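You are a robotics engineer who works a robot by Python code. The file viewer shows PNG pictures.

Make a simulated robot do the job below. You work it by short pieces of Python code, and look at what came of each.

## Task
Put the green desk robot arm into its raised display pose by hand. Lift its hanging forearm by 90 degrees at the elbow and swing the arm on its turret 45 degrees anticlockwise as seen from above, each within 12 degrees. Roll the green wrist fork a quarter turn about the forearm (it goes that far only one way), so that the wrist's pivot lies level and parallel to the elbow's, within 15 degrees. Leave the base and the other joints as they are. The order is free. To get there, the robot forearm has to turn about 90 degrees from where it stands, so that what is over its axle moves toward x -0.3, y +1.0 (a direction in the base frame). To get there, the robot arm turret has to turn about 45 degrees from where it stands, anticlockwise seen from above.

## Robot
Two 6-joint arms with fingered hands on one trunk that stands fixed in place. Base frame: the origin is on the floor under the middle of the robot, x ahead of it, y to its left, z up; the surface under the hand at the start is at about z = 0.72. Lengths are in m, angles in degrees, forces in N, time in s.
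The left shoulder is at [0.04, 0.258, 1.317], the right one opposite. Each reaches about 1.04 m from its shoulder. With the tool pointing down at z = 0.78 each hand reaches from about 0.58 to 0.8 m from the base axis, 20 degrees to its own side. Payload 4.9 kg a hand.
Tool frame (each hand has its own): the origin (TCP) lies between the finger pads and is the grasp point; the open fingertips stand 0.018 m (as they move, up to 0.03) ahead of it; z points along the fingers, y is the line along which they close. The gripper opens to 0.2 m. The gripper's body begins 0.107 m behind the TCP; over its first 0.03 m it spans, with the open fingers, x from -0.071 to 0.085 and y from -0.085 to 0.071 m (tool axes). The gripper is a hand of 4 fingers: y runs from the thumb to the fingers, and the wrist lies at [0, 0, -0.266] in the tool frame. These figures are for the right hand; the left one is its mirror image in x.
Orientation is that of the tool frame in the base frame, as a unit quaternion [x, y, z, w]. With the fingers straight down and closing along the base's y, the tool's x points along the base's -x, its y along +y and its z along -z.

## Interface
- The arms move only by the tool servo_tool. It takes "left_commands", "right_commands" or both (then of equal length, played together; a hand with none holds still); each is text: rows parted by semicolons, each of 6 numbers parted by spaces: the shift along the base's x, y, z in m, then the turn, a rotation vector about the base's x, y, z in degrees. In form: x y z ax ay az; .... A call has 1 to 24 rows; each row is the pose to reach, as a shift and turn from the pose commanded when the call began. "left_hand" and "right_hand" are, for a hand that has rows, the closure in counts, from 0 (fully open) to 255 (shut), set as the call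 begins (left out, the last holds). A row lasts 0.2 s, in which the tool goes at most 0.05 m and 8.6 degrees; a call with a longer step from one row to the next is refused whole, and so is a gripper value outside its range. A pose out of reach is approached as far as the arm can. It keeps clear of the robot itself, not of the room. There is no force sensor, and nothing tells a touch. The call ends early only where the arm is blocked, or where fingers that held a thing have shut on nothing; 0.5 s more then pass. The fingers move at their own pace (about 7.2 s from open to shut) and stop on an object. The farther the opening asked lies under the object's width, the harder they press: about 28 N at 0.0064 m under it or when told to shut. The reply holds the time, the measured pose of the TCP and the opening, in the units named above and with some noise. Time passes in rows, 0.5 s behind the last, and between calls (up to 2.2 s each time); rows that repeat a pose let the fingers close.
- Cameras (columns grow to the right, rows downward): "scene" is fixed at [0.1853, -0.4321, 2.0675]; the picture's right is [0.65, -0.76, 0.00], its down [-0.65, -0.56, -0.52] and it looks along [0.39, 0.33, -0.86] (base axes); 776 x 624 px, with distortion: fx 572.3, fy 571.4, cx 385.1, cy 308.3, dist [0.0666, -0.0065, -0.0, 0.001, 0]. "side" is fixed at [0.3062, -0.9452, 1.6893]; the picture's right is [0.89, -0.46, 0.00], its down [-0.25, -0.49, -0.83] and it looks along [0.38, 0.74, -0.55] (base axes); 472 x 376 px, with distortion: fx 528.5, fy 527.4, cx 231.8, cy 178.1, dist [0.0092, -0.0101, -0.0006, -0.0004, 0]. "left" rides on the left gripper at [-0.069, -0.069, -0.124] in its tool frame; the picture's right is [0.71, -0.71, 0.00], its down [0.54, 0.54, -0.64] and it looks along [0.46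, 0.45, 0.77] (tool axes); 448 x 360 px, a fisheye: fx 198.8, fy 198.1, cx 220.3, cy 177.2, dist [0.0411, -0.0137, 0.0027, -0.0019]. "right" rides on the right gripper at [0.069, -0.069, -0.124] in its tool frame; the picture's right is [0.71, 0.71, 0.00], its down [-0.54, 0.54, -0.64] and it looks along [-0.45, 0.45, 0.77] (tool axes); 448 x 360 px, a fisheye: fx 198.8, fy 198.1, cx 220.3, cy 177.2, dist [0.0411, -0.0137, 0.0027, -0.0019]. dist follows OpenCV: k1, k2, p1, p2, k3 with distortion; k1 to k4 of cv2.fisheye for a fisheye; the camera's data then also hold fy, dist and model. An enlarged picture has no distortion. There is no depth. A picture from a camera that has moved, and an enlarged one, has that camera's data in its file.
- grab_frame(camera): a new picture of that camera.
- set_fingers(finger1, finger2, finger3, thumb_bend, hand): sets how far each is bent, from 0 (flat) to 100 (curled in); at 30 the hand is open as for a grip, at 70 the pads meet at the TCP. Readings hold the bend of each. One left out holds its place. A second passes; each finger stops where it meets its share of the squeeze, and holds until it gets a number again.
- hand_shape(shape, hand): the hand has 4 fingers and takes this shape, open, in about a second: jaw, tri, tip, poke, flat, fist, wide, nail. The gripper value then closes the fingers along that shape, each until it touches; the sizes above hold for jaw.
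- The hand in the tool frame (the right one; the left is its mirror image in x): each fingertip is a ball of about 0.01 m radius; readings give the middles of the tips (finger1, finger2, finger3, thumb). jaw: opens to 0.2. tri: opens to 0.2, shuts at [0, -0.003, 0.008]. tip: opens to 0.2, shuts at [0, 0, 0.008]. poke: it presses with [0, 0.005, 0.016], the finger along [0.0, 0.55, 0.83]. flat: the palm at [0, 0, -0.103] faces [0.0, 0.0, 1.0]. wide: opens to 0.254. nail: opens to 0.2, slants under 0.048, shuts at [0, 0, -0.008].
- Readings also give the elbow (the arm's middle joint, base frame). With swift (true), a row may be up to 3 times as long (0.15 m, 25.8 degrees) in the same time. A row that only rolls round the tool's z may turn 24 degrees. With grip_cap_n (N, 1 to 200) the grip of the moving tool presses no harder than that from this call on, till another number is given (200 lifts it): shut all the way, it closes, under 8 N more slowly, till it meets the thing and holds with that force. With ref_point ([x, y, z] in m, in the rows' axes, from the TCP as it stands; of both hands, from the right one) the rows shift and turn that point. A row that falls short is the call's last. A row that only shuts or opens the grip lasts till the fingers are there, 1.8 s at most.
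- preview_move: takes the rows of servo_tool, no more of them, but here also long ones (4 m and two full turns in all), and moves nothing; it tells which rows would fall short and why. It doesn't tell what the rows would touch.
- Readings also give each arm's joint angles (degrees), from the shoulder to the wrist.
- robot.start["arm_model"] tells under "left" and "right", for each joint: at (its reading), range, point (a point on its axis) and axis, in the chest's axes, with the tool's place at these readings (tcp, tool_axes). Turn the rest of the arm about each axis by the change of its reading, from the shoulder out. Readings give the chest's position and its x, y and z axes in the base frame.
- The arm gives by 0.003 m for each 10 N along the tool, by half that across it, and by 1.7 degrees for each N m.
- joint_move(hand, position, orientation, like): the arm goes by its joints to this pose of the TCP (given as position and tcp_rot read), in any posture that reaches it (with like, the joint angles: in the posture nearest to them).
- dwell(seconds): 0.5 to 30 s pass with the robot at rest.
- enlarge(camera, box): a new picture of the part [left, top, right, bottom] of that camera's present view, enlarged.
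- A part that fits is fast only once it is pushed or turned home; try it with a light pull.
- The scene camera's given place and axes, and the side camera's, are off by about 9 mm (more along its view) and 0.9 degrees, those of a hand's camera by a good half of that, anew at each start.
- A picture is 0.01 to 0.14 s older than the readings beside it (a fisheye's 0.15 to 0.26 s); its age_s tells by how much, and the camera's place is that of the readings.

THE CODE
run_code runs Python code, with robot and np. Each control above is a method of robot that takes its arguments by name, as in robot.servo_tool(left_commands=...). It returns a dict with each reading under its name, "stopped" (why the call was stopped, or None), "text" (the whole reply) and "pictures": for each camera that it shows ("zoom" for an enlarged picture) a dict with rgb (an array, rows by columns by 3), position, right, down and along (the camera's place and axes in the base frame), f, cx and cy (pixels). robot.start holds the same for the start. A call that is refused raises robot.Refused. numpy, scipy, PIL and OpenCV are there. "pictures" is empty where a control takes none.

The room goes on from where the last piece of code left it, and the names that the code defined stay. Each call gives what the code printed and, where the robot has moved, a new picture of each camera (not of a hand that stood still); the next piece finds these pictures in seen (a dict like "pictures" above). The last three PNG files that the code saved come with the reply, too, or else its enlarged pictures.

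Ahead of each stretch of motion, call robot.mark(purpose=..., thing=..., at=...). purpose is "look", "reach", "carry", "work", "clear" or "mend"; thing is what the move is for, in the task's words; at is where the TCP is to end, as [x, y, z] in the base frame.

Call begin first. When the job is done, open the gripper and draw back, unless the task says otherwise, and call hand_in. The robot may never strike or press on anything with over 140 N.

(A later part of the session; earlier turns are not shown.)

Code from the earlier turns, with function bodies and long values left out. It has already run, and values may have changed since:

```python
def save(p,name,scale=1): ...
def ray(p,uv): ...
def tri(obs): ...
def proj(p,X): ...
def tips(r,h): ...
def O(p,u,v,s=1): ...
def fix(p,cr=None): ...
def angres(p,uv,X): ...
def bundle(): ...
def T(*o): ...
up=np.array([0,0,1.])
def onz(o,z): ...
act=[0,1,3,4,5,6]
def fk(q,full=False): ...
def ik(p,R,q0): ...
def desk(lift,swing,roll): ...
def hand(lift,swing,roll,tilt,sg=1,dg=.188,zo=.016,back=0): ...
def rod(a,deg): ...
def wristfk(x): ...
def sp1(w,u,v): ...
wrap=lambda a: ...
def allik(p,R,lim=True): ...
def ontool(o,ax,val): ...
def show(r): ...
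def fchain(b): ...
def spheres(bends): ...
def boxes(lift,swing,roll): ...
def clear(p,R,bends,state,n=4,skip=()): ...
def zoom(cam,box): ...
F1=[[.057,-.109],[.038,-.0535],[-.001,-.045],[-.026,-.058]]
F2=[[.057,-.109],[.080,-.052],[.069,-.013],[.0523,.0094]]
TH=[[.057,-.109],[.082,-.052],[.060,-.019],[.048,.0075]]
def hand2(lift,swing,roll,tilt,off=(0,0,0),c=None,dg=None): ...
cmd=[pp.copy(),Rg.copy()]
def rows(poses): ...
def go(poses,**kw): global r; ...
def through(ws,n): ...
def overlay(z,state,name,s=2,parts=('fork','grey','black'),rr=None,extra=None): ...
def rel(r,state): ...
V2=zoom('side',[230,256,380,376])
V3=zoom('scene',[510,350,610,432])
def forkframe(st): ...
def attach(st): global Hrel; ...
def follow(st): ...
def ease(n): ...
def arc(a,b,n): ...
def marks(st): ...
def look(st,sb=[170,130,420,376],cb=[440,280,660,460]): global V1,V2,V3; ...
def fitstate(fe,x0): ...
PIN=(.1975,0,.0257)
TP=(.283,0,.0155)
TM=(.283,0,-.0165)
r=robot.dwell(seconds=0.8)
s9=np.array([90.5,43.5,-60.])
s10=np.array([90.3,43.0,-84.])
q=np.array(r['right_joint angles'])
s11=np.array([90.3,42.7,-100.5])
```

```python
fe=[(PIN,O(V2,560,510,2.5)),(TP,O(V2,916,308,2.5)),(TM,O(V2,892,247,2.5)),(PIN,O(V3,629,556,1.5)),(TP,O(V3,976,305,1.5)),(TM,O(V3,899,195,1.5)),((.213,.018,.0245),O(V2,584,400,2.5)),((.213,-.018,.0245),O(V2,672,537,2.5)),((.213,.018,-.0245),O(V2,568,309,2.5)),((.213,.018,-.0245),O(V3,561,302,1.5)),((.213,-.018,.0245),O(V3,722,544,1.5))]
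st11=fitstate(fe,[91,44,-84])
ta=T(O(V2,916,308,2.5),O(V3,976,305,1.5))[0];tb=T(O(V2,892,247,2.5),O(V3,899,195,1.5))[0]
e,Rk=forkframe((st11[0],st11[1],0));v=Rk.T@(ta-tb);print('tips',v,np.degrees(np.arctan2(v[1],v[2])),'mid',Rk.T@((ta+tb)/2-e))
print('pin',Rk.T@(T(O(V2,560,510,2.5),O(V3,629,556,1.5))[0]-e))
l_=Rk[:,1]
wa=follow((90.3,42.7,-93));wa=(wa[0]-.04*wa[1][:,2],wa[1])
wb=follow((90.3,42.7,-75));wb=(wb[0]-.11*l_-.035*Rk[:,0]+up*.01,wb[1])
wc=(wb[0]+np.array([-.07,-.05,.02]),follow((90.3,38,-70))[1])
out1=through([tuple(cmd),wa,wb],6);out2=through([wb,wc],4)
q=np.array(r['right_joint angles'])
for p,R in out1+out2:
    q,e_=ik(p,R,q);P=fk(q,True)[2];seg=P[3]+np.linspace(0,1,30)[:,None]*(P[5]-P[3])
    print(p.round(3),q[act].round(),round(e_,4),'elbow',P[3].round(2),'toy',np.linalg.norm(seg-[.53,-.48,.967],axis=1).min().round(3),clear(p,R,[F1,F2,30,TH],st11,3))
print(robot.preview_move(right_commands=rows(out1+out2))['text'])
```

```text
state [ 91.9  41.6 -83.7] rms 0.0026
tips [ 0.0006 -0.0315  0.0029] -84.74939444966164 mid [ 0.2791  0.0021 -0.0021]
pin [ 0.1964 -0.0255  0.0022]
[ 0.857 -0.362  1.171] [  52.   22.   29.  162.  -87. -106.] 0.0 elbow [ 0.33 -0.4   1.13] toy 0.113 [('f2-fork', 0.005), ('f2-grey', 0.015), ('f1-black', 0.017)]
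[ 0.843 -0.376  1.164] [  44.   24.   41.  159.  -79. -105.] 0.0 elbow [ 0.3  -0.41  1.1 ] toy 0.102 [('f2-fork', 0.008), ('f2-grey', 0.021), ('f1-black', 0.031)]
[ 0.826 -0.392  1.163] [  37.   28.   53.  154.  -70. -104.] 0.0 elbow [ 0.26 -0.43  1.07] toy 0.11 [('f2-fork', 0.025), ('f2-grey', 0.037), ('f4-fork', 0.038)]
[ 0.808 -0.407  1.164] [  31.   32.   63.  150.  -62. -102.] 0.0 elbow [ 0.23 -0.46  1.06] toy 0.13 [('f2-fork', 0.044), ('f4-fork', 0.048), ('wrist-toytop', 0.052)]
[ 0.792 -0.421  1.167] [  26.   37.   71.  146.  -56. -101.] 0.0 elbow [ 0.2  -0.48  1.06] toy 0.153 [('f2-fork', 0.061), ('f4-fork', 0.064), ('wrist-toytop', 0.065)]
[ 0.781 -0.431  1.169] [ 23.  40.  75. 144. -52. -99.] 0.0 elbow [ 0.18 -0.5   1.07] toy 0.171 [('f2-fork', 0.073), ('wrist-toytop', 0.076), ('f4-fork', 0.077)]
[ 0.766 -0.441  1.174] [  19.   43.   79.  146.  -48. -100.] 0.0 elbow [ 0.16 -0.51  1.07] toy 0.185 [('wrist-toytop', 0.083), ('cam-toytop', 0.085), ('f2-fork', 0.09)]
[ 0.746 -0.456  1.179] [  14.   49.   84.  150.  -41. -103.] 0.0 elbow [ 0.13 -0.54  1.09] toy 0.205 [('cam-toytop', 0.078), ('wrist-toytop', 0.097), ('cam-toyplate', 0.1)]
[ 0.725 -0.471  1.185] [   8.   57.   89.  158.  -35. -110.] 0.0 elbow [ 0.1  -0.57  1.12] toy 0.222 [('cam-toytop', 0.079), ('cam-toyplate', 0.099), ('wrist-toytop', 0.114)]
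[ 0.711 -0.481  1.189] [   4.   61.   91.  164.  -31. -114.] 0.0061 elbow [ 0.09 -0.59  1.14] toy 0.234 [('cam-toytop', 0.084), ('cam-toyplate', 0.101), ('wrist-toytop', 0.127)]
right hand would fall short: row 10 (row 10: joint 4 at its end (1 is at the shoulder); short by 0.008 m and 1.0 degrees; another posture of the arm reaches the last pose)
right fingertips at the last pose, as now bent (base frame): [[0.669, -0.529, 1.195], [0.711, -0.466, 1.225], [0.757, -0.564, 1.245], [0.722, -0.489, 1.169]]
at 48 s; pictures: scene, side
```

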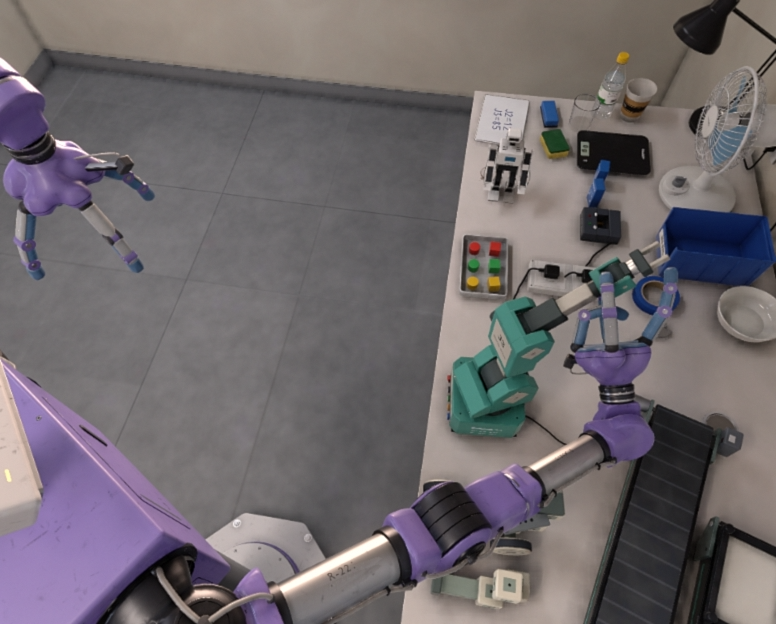

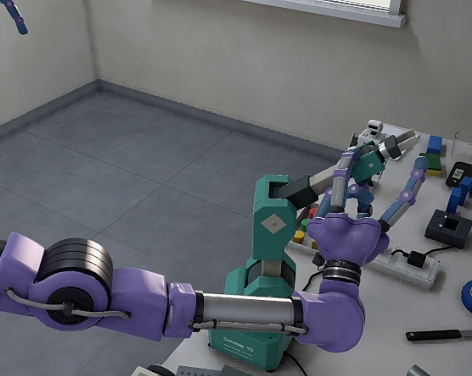

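```python
wa=follow((90.3,42.7,-86));wa=(wa[0]-.04*wa[1][:,2]+up*.003,wa[1])
wb=follow((90.3,42.7,-66));wb=(wb[0]-.11*l_-.02*Rk[:,0]+up*.015,wb[1])
wc=(wb[0]+np.array([-.045,-.07,.02]),follow((90.3,34,-58))[1])
out1=through([tuple(cmd),wa,wb],7);out2=through([wb,wc],5)
q=np.array(r['right_joint angles']);ok=True
for i,(p,R) in enumerate(out1+out2):
    q,e_=ik(p,R,q);P=fk(q,True)[2];seg=P[3]+np.linspace(0,1,30)[:,None]*(P[5]-P[3])
    c=clear(p,R,[F1,48,30,TH] if i<7 else [30,30,30,30],st11,3);ty=np.linalg.norm(seg-[.53,-.48,.967],axis=1).min()
    ok&=e_<1e-3 and c[0][1]>.006 and ty>.1
    print(p.round(3),q[act].round(),round(e_,4),'toy',ty.round(3),c)
pv=robot.preview_move(right_commands=rows(out1+out2))['text'];print(pv,ok)
if ok and 'every row is in reach' in pv:
    robot.mark(purpose='clear',thing='green wrist fork',at=wc[0].round(3).tolist())
    r=robot.set_fingers(finger2=35,thumb_bend=35,hand='right');show(r)
    ft=np.array(r['right_fingertips'])
    if ft[1,1]>.046 and ft[3,1]<-.036:
        go(out1);go(out2,right_hand=0)
```

```text
[ 0.859 -0.359  1.176] [  50.   22.   32.  160.  -84. -106.] 0.0 toy 0.114 [('f1-grey', 0.014), ('f1-black', 0.015), ('f1-fork', 0.016)]
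[ 0.848 -0.368  1.172] [  43.   24.   46.  154.  -74. -105.] 0.0 toy 0.108 [('f2-fork', 0.019), ('f1-black', 0.024), ('f3-tool', 0.026)]
[ 0.836 -0.38   1.17 ] [  37.   28.   57.  148.  -65. -103.] 0.0 toy 0.117 [('f2-fork', 0.022), ('f4-fork', 0.031), ('f2-grey', 0.033)]
[ 0.822 -0.395  1.171] [  32.   31.   66.  142.  -58. -100.] 0.0 toy 0.136 [('f2-fork', 0.03), ('f4-fork', 0.036), ('f2-grey', 0.042)]
[ 0.809 -0.411  1.174] [ 28.  35.  73. 136. -52. -96.] 0.0 toy 0.16 [('f2-fork', 0.041), ('f4-fork', 0.049), ('f2-grey', 0.054)]
[ 0.798 -0.426  1.179] [ 25.  39.  78. 131. -47. -92.] 0.0 toy 0.184 [('f2-fork', 0.054), ('f4-fork', 0.065), ('f2-grey', 0.067)]
[ 0.79  -0.438  1.184] [ 23.  42.  81. 127. -45. -88.] 0.0 toy 0.203 [('f2-fork', 0.064), ('f2-grey', 0.077), ('f4-fork', 0.079)]
[ 0.783 -0.448  1.187] [ 21.  45.  84. 125. -41. -87.] 0.0 toy 0.214 [('f1-house4', 0.012), ('f1-house1', 0.013), ('f1-house2', 0.016)]
[ 0.773 -0.464  1.191] [ 18.  49.  87. 123. -36. -84.] 0.0 toy 0.23 [('f1-house4', 0.027), ('f1-house1', 0.028), ('f1-house2', 0.03)]
[ 0.762 -0.481  1.196] [ 15.  54.  90. 120. -30. -81.] 0.0 toy 0.247 [('f1-house4', 0.046), ('f1-house1', 0.046), ('f1-house2', 0.048)]
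[ 0.752 -0.497  1.201] [ 11.  59.  93. 117. -25. -78.] 0.0 toy 0.262 [('f1-house4', 0.062), ('f1-house1', 0.063), ('f1-house2', 0.064)]
[ 0.745 -0.508  1.204] [  8.  63.  95. 116. -21. -75.] 0.0 toy 0.27 [('f1-house4', 0.074), ('f1-house1', 0.074), ('f1-house2', 0.076)]
every row is in reach
right fingertips at the last pose, as now bent (base frame): [[0.697, -0.546, 1.22], [0.753, -0.489, 1.236], [0.782, -0.59, 1.266], [0.753, -0.52, 1.184]] True
clock 49.4
stopped None
right_position [0.8647, -0.3532, 1.1798]
right_tcp_rot [0.083, 0.49, 0.735, 0.461]
right_finger_gap 0.1066
right_bend [100.0, 44.0, 30.0, 37.0]
right_fingertips [[-0.026, 0.0003, -0.0579], [-0.0001, 0.073, 0.0136], [-0.109, -0.0003, 0.008], [0.0, -0.099, 0.0074]]
right_joint angles [59.1, 20.4, 0.0, 16.1, 164.0, -94.1, -106.7]
clock 51.3
stopped None
right_position [0.7904, -0.4375, 1.1831]
right_tcp_rot [0.164, 0.663, 0.514, 0.519]
right_finger_gap 0.1078
right_bend [100.0, 35.0, 30.0, 36.0]
right_fingertips [[-0.026, 0.0003, -0.0579], [-0.0005, 0.0968, 0.0092], [-0.109, -0.0003, 0.008], [-0.0003, -0.1008, 0.0082]]
right_joint angles [23.1, 42.4, 0.0, 81.2, 126.8, -44.6, -87.9]
err [ 0.0002  0.0002 -0.0008] [0.1601 0.1994 0.0383]
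clock 52.7
stopped None
right_position [0.745, -0.509, 1.2026]
right_tcp_rot [0.233, 0.679, 0.414, 0.56]
right_finger_gap 0.1993
right_bend [30.0, 30.0, 30.0, 29.0]
right_fingertips [[0.1091, -0.0002, 0.0079], [0.0008, 0.11, 0.0084], [-0.1098, 0.0003, 0.0075], [0.0006, -0.1102, 0.0083]]
right_joint angles [8.3, 62.9, 0.0, 95.0, 116.0, -20.6, -75.8]
err [-0.0002 -0.0013 -0.0013] [ 0.2254  0.049  -0.0114]
at 53 s; pictures: scene, right, side
```

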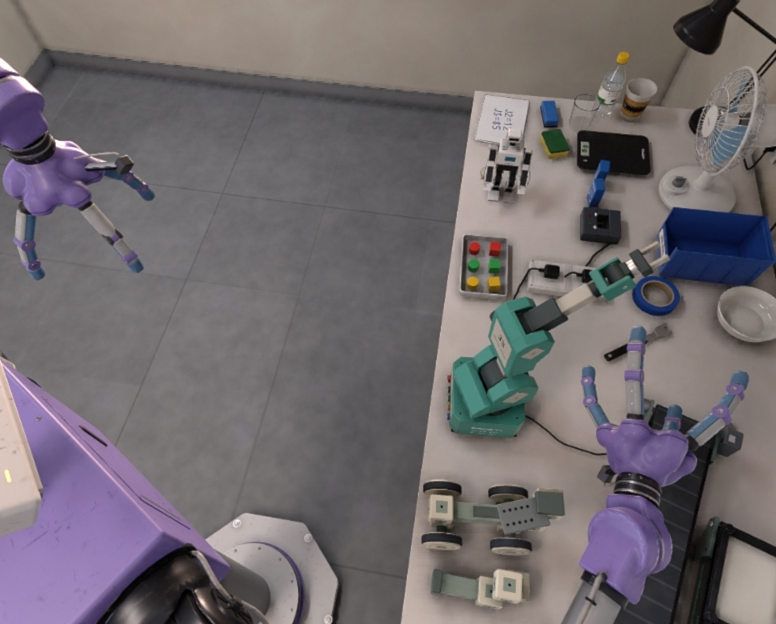

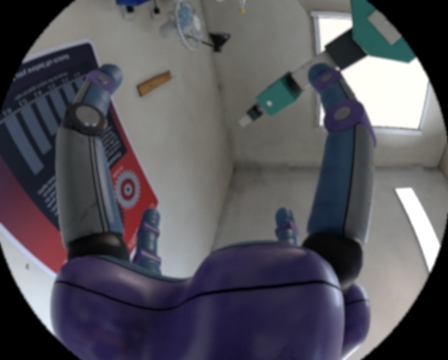

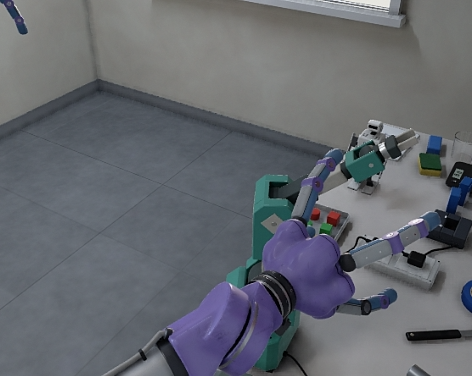

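```python
sf=(91,42.5,-84)
V1=zoom('right',[225,40,345,160]);overlay(V1,sf,'v1.png',2,parts=())
V2=zoom('side',[300,100,450,220]);overlay(V2,sf,'v2.png',2.5,parts=())
V3=zoom('scene',[430,230,700,450]);overlay(V3,sf,'v3.png',1.5,parts=('fork',),extra=marks(sf))
```

```text
at 53 s; pictures: v1.png, v2.png, v3.png
```

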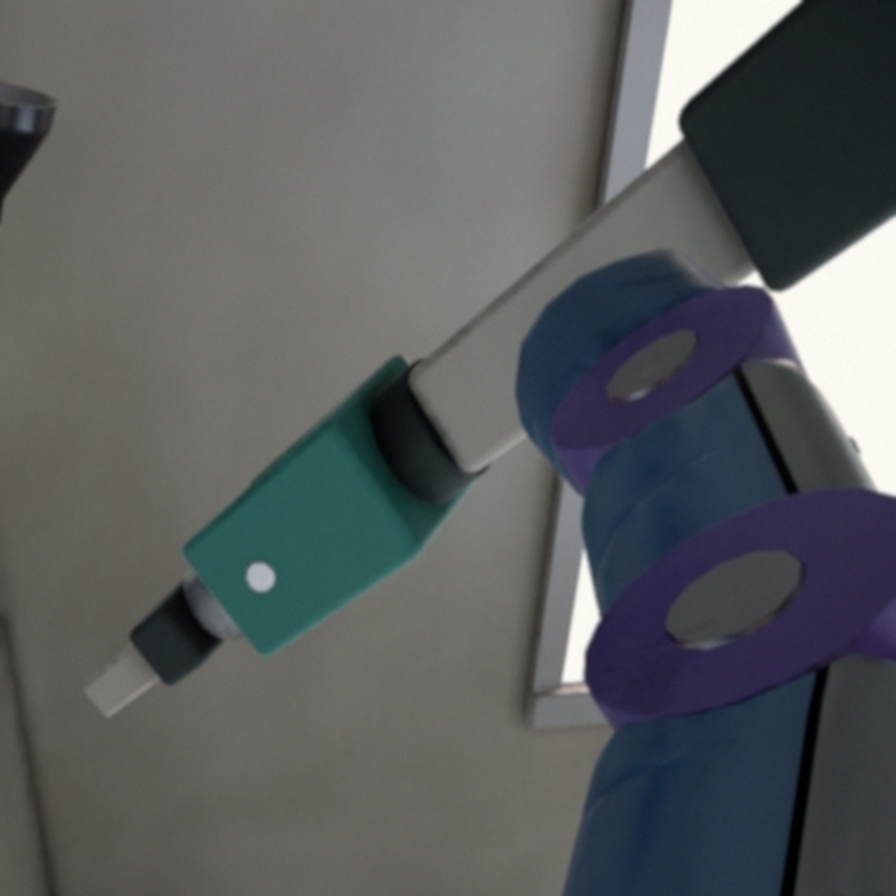

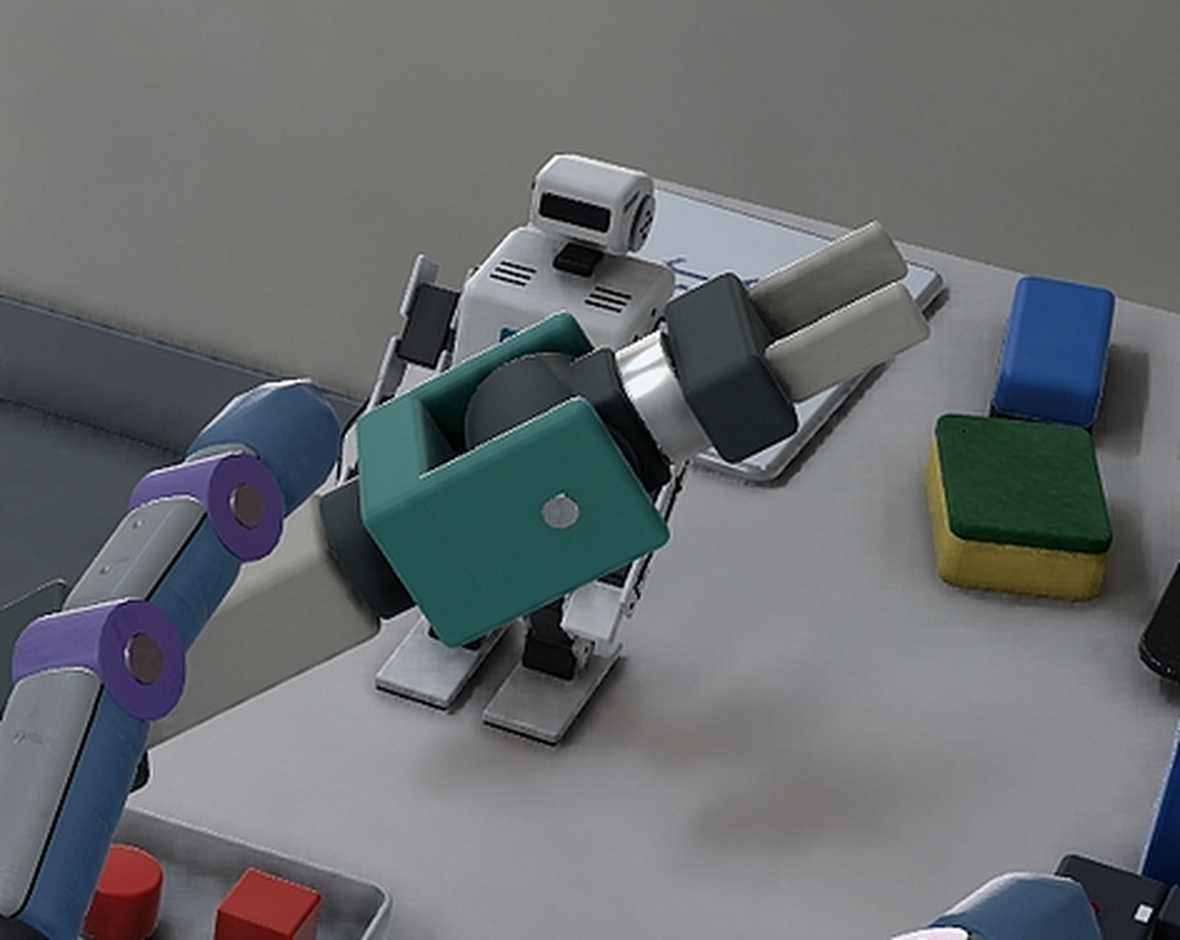

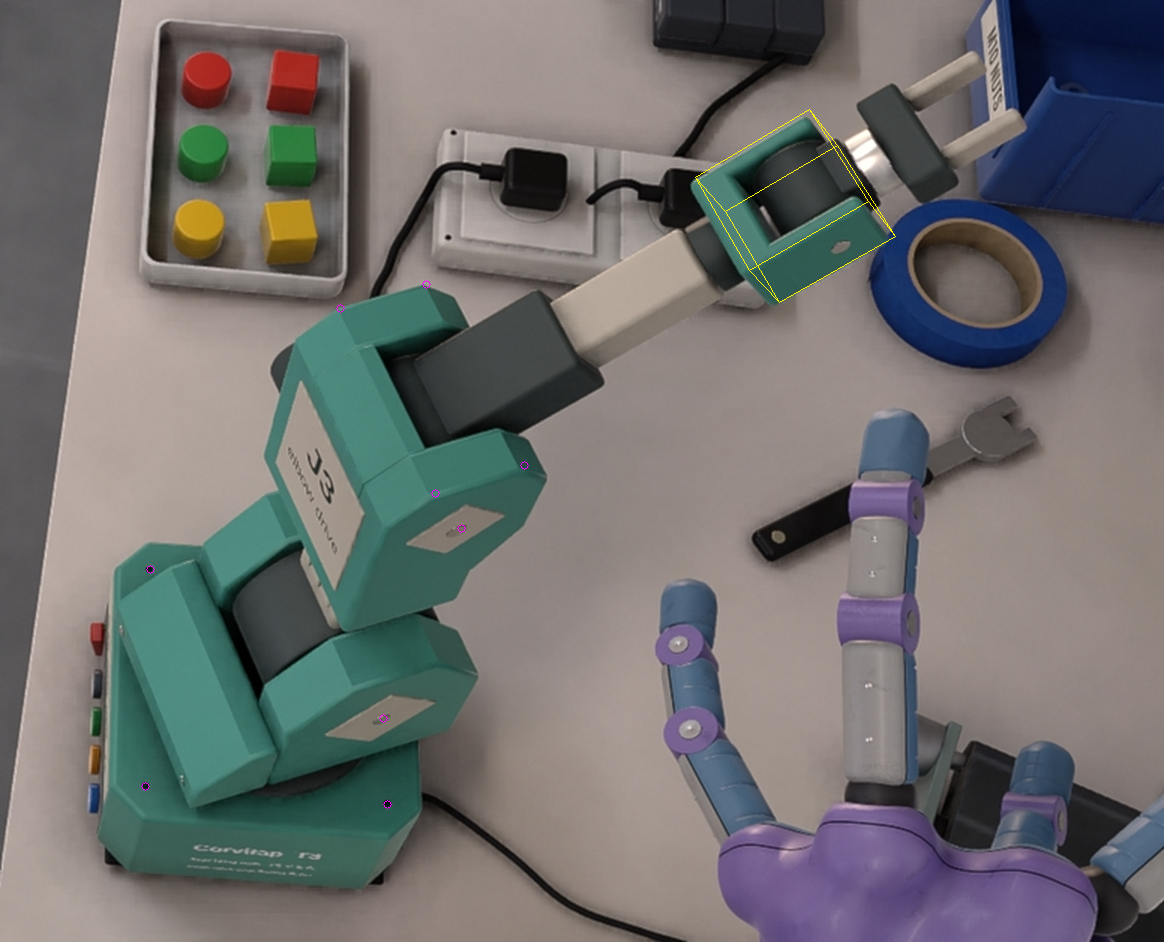

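Request:
hand_in()

```text
Handed in.
```

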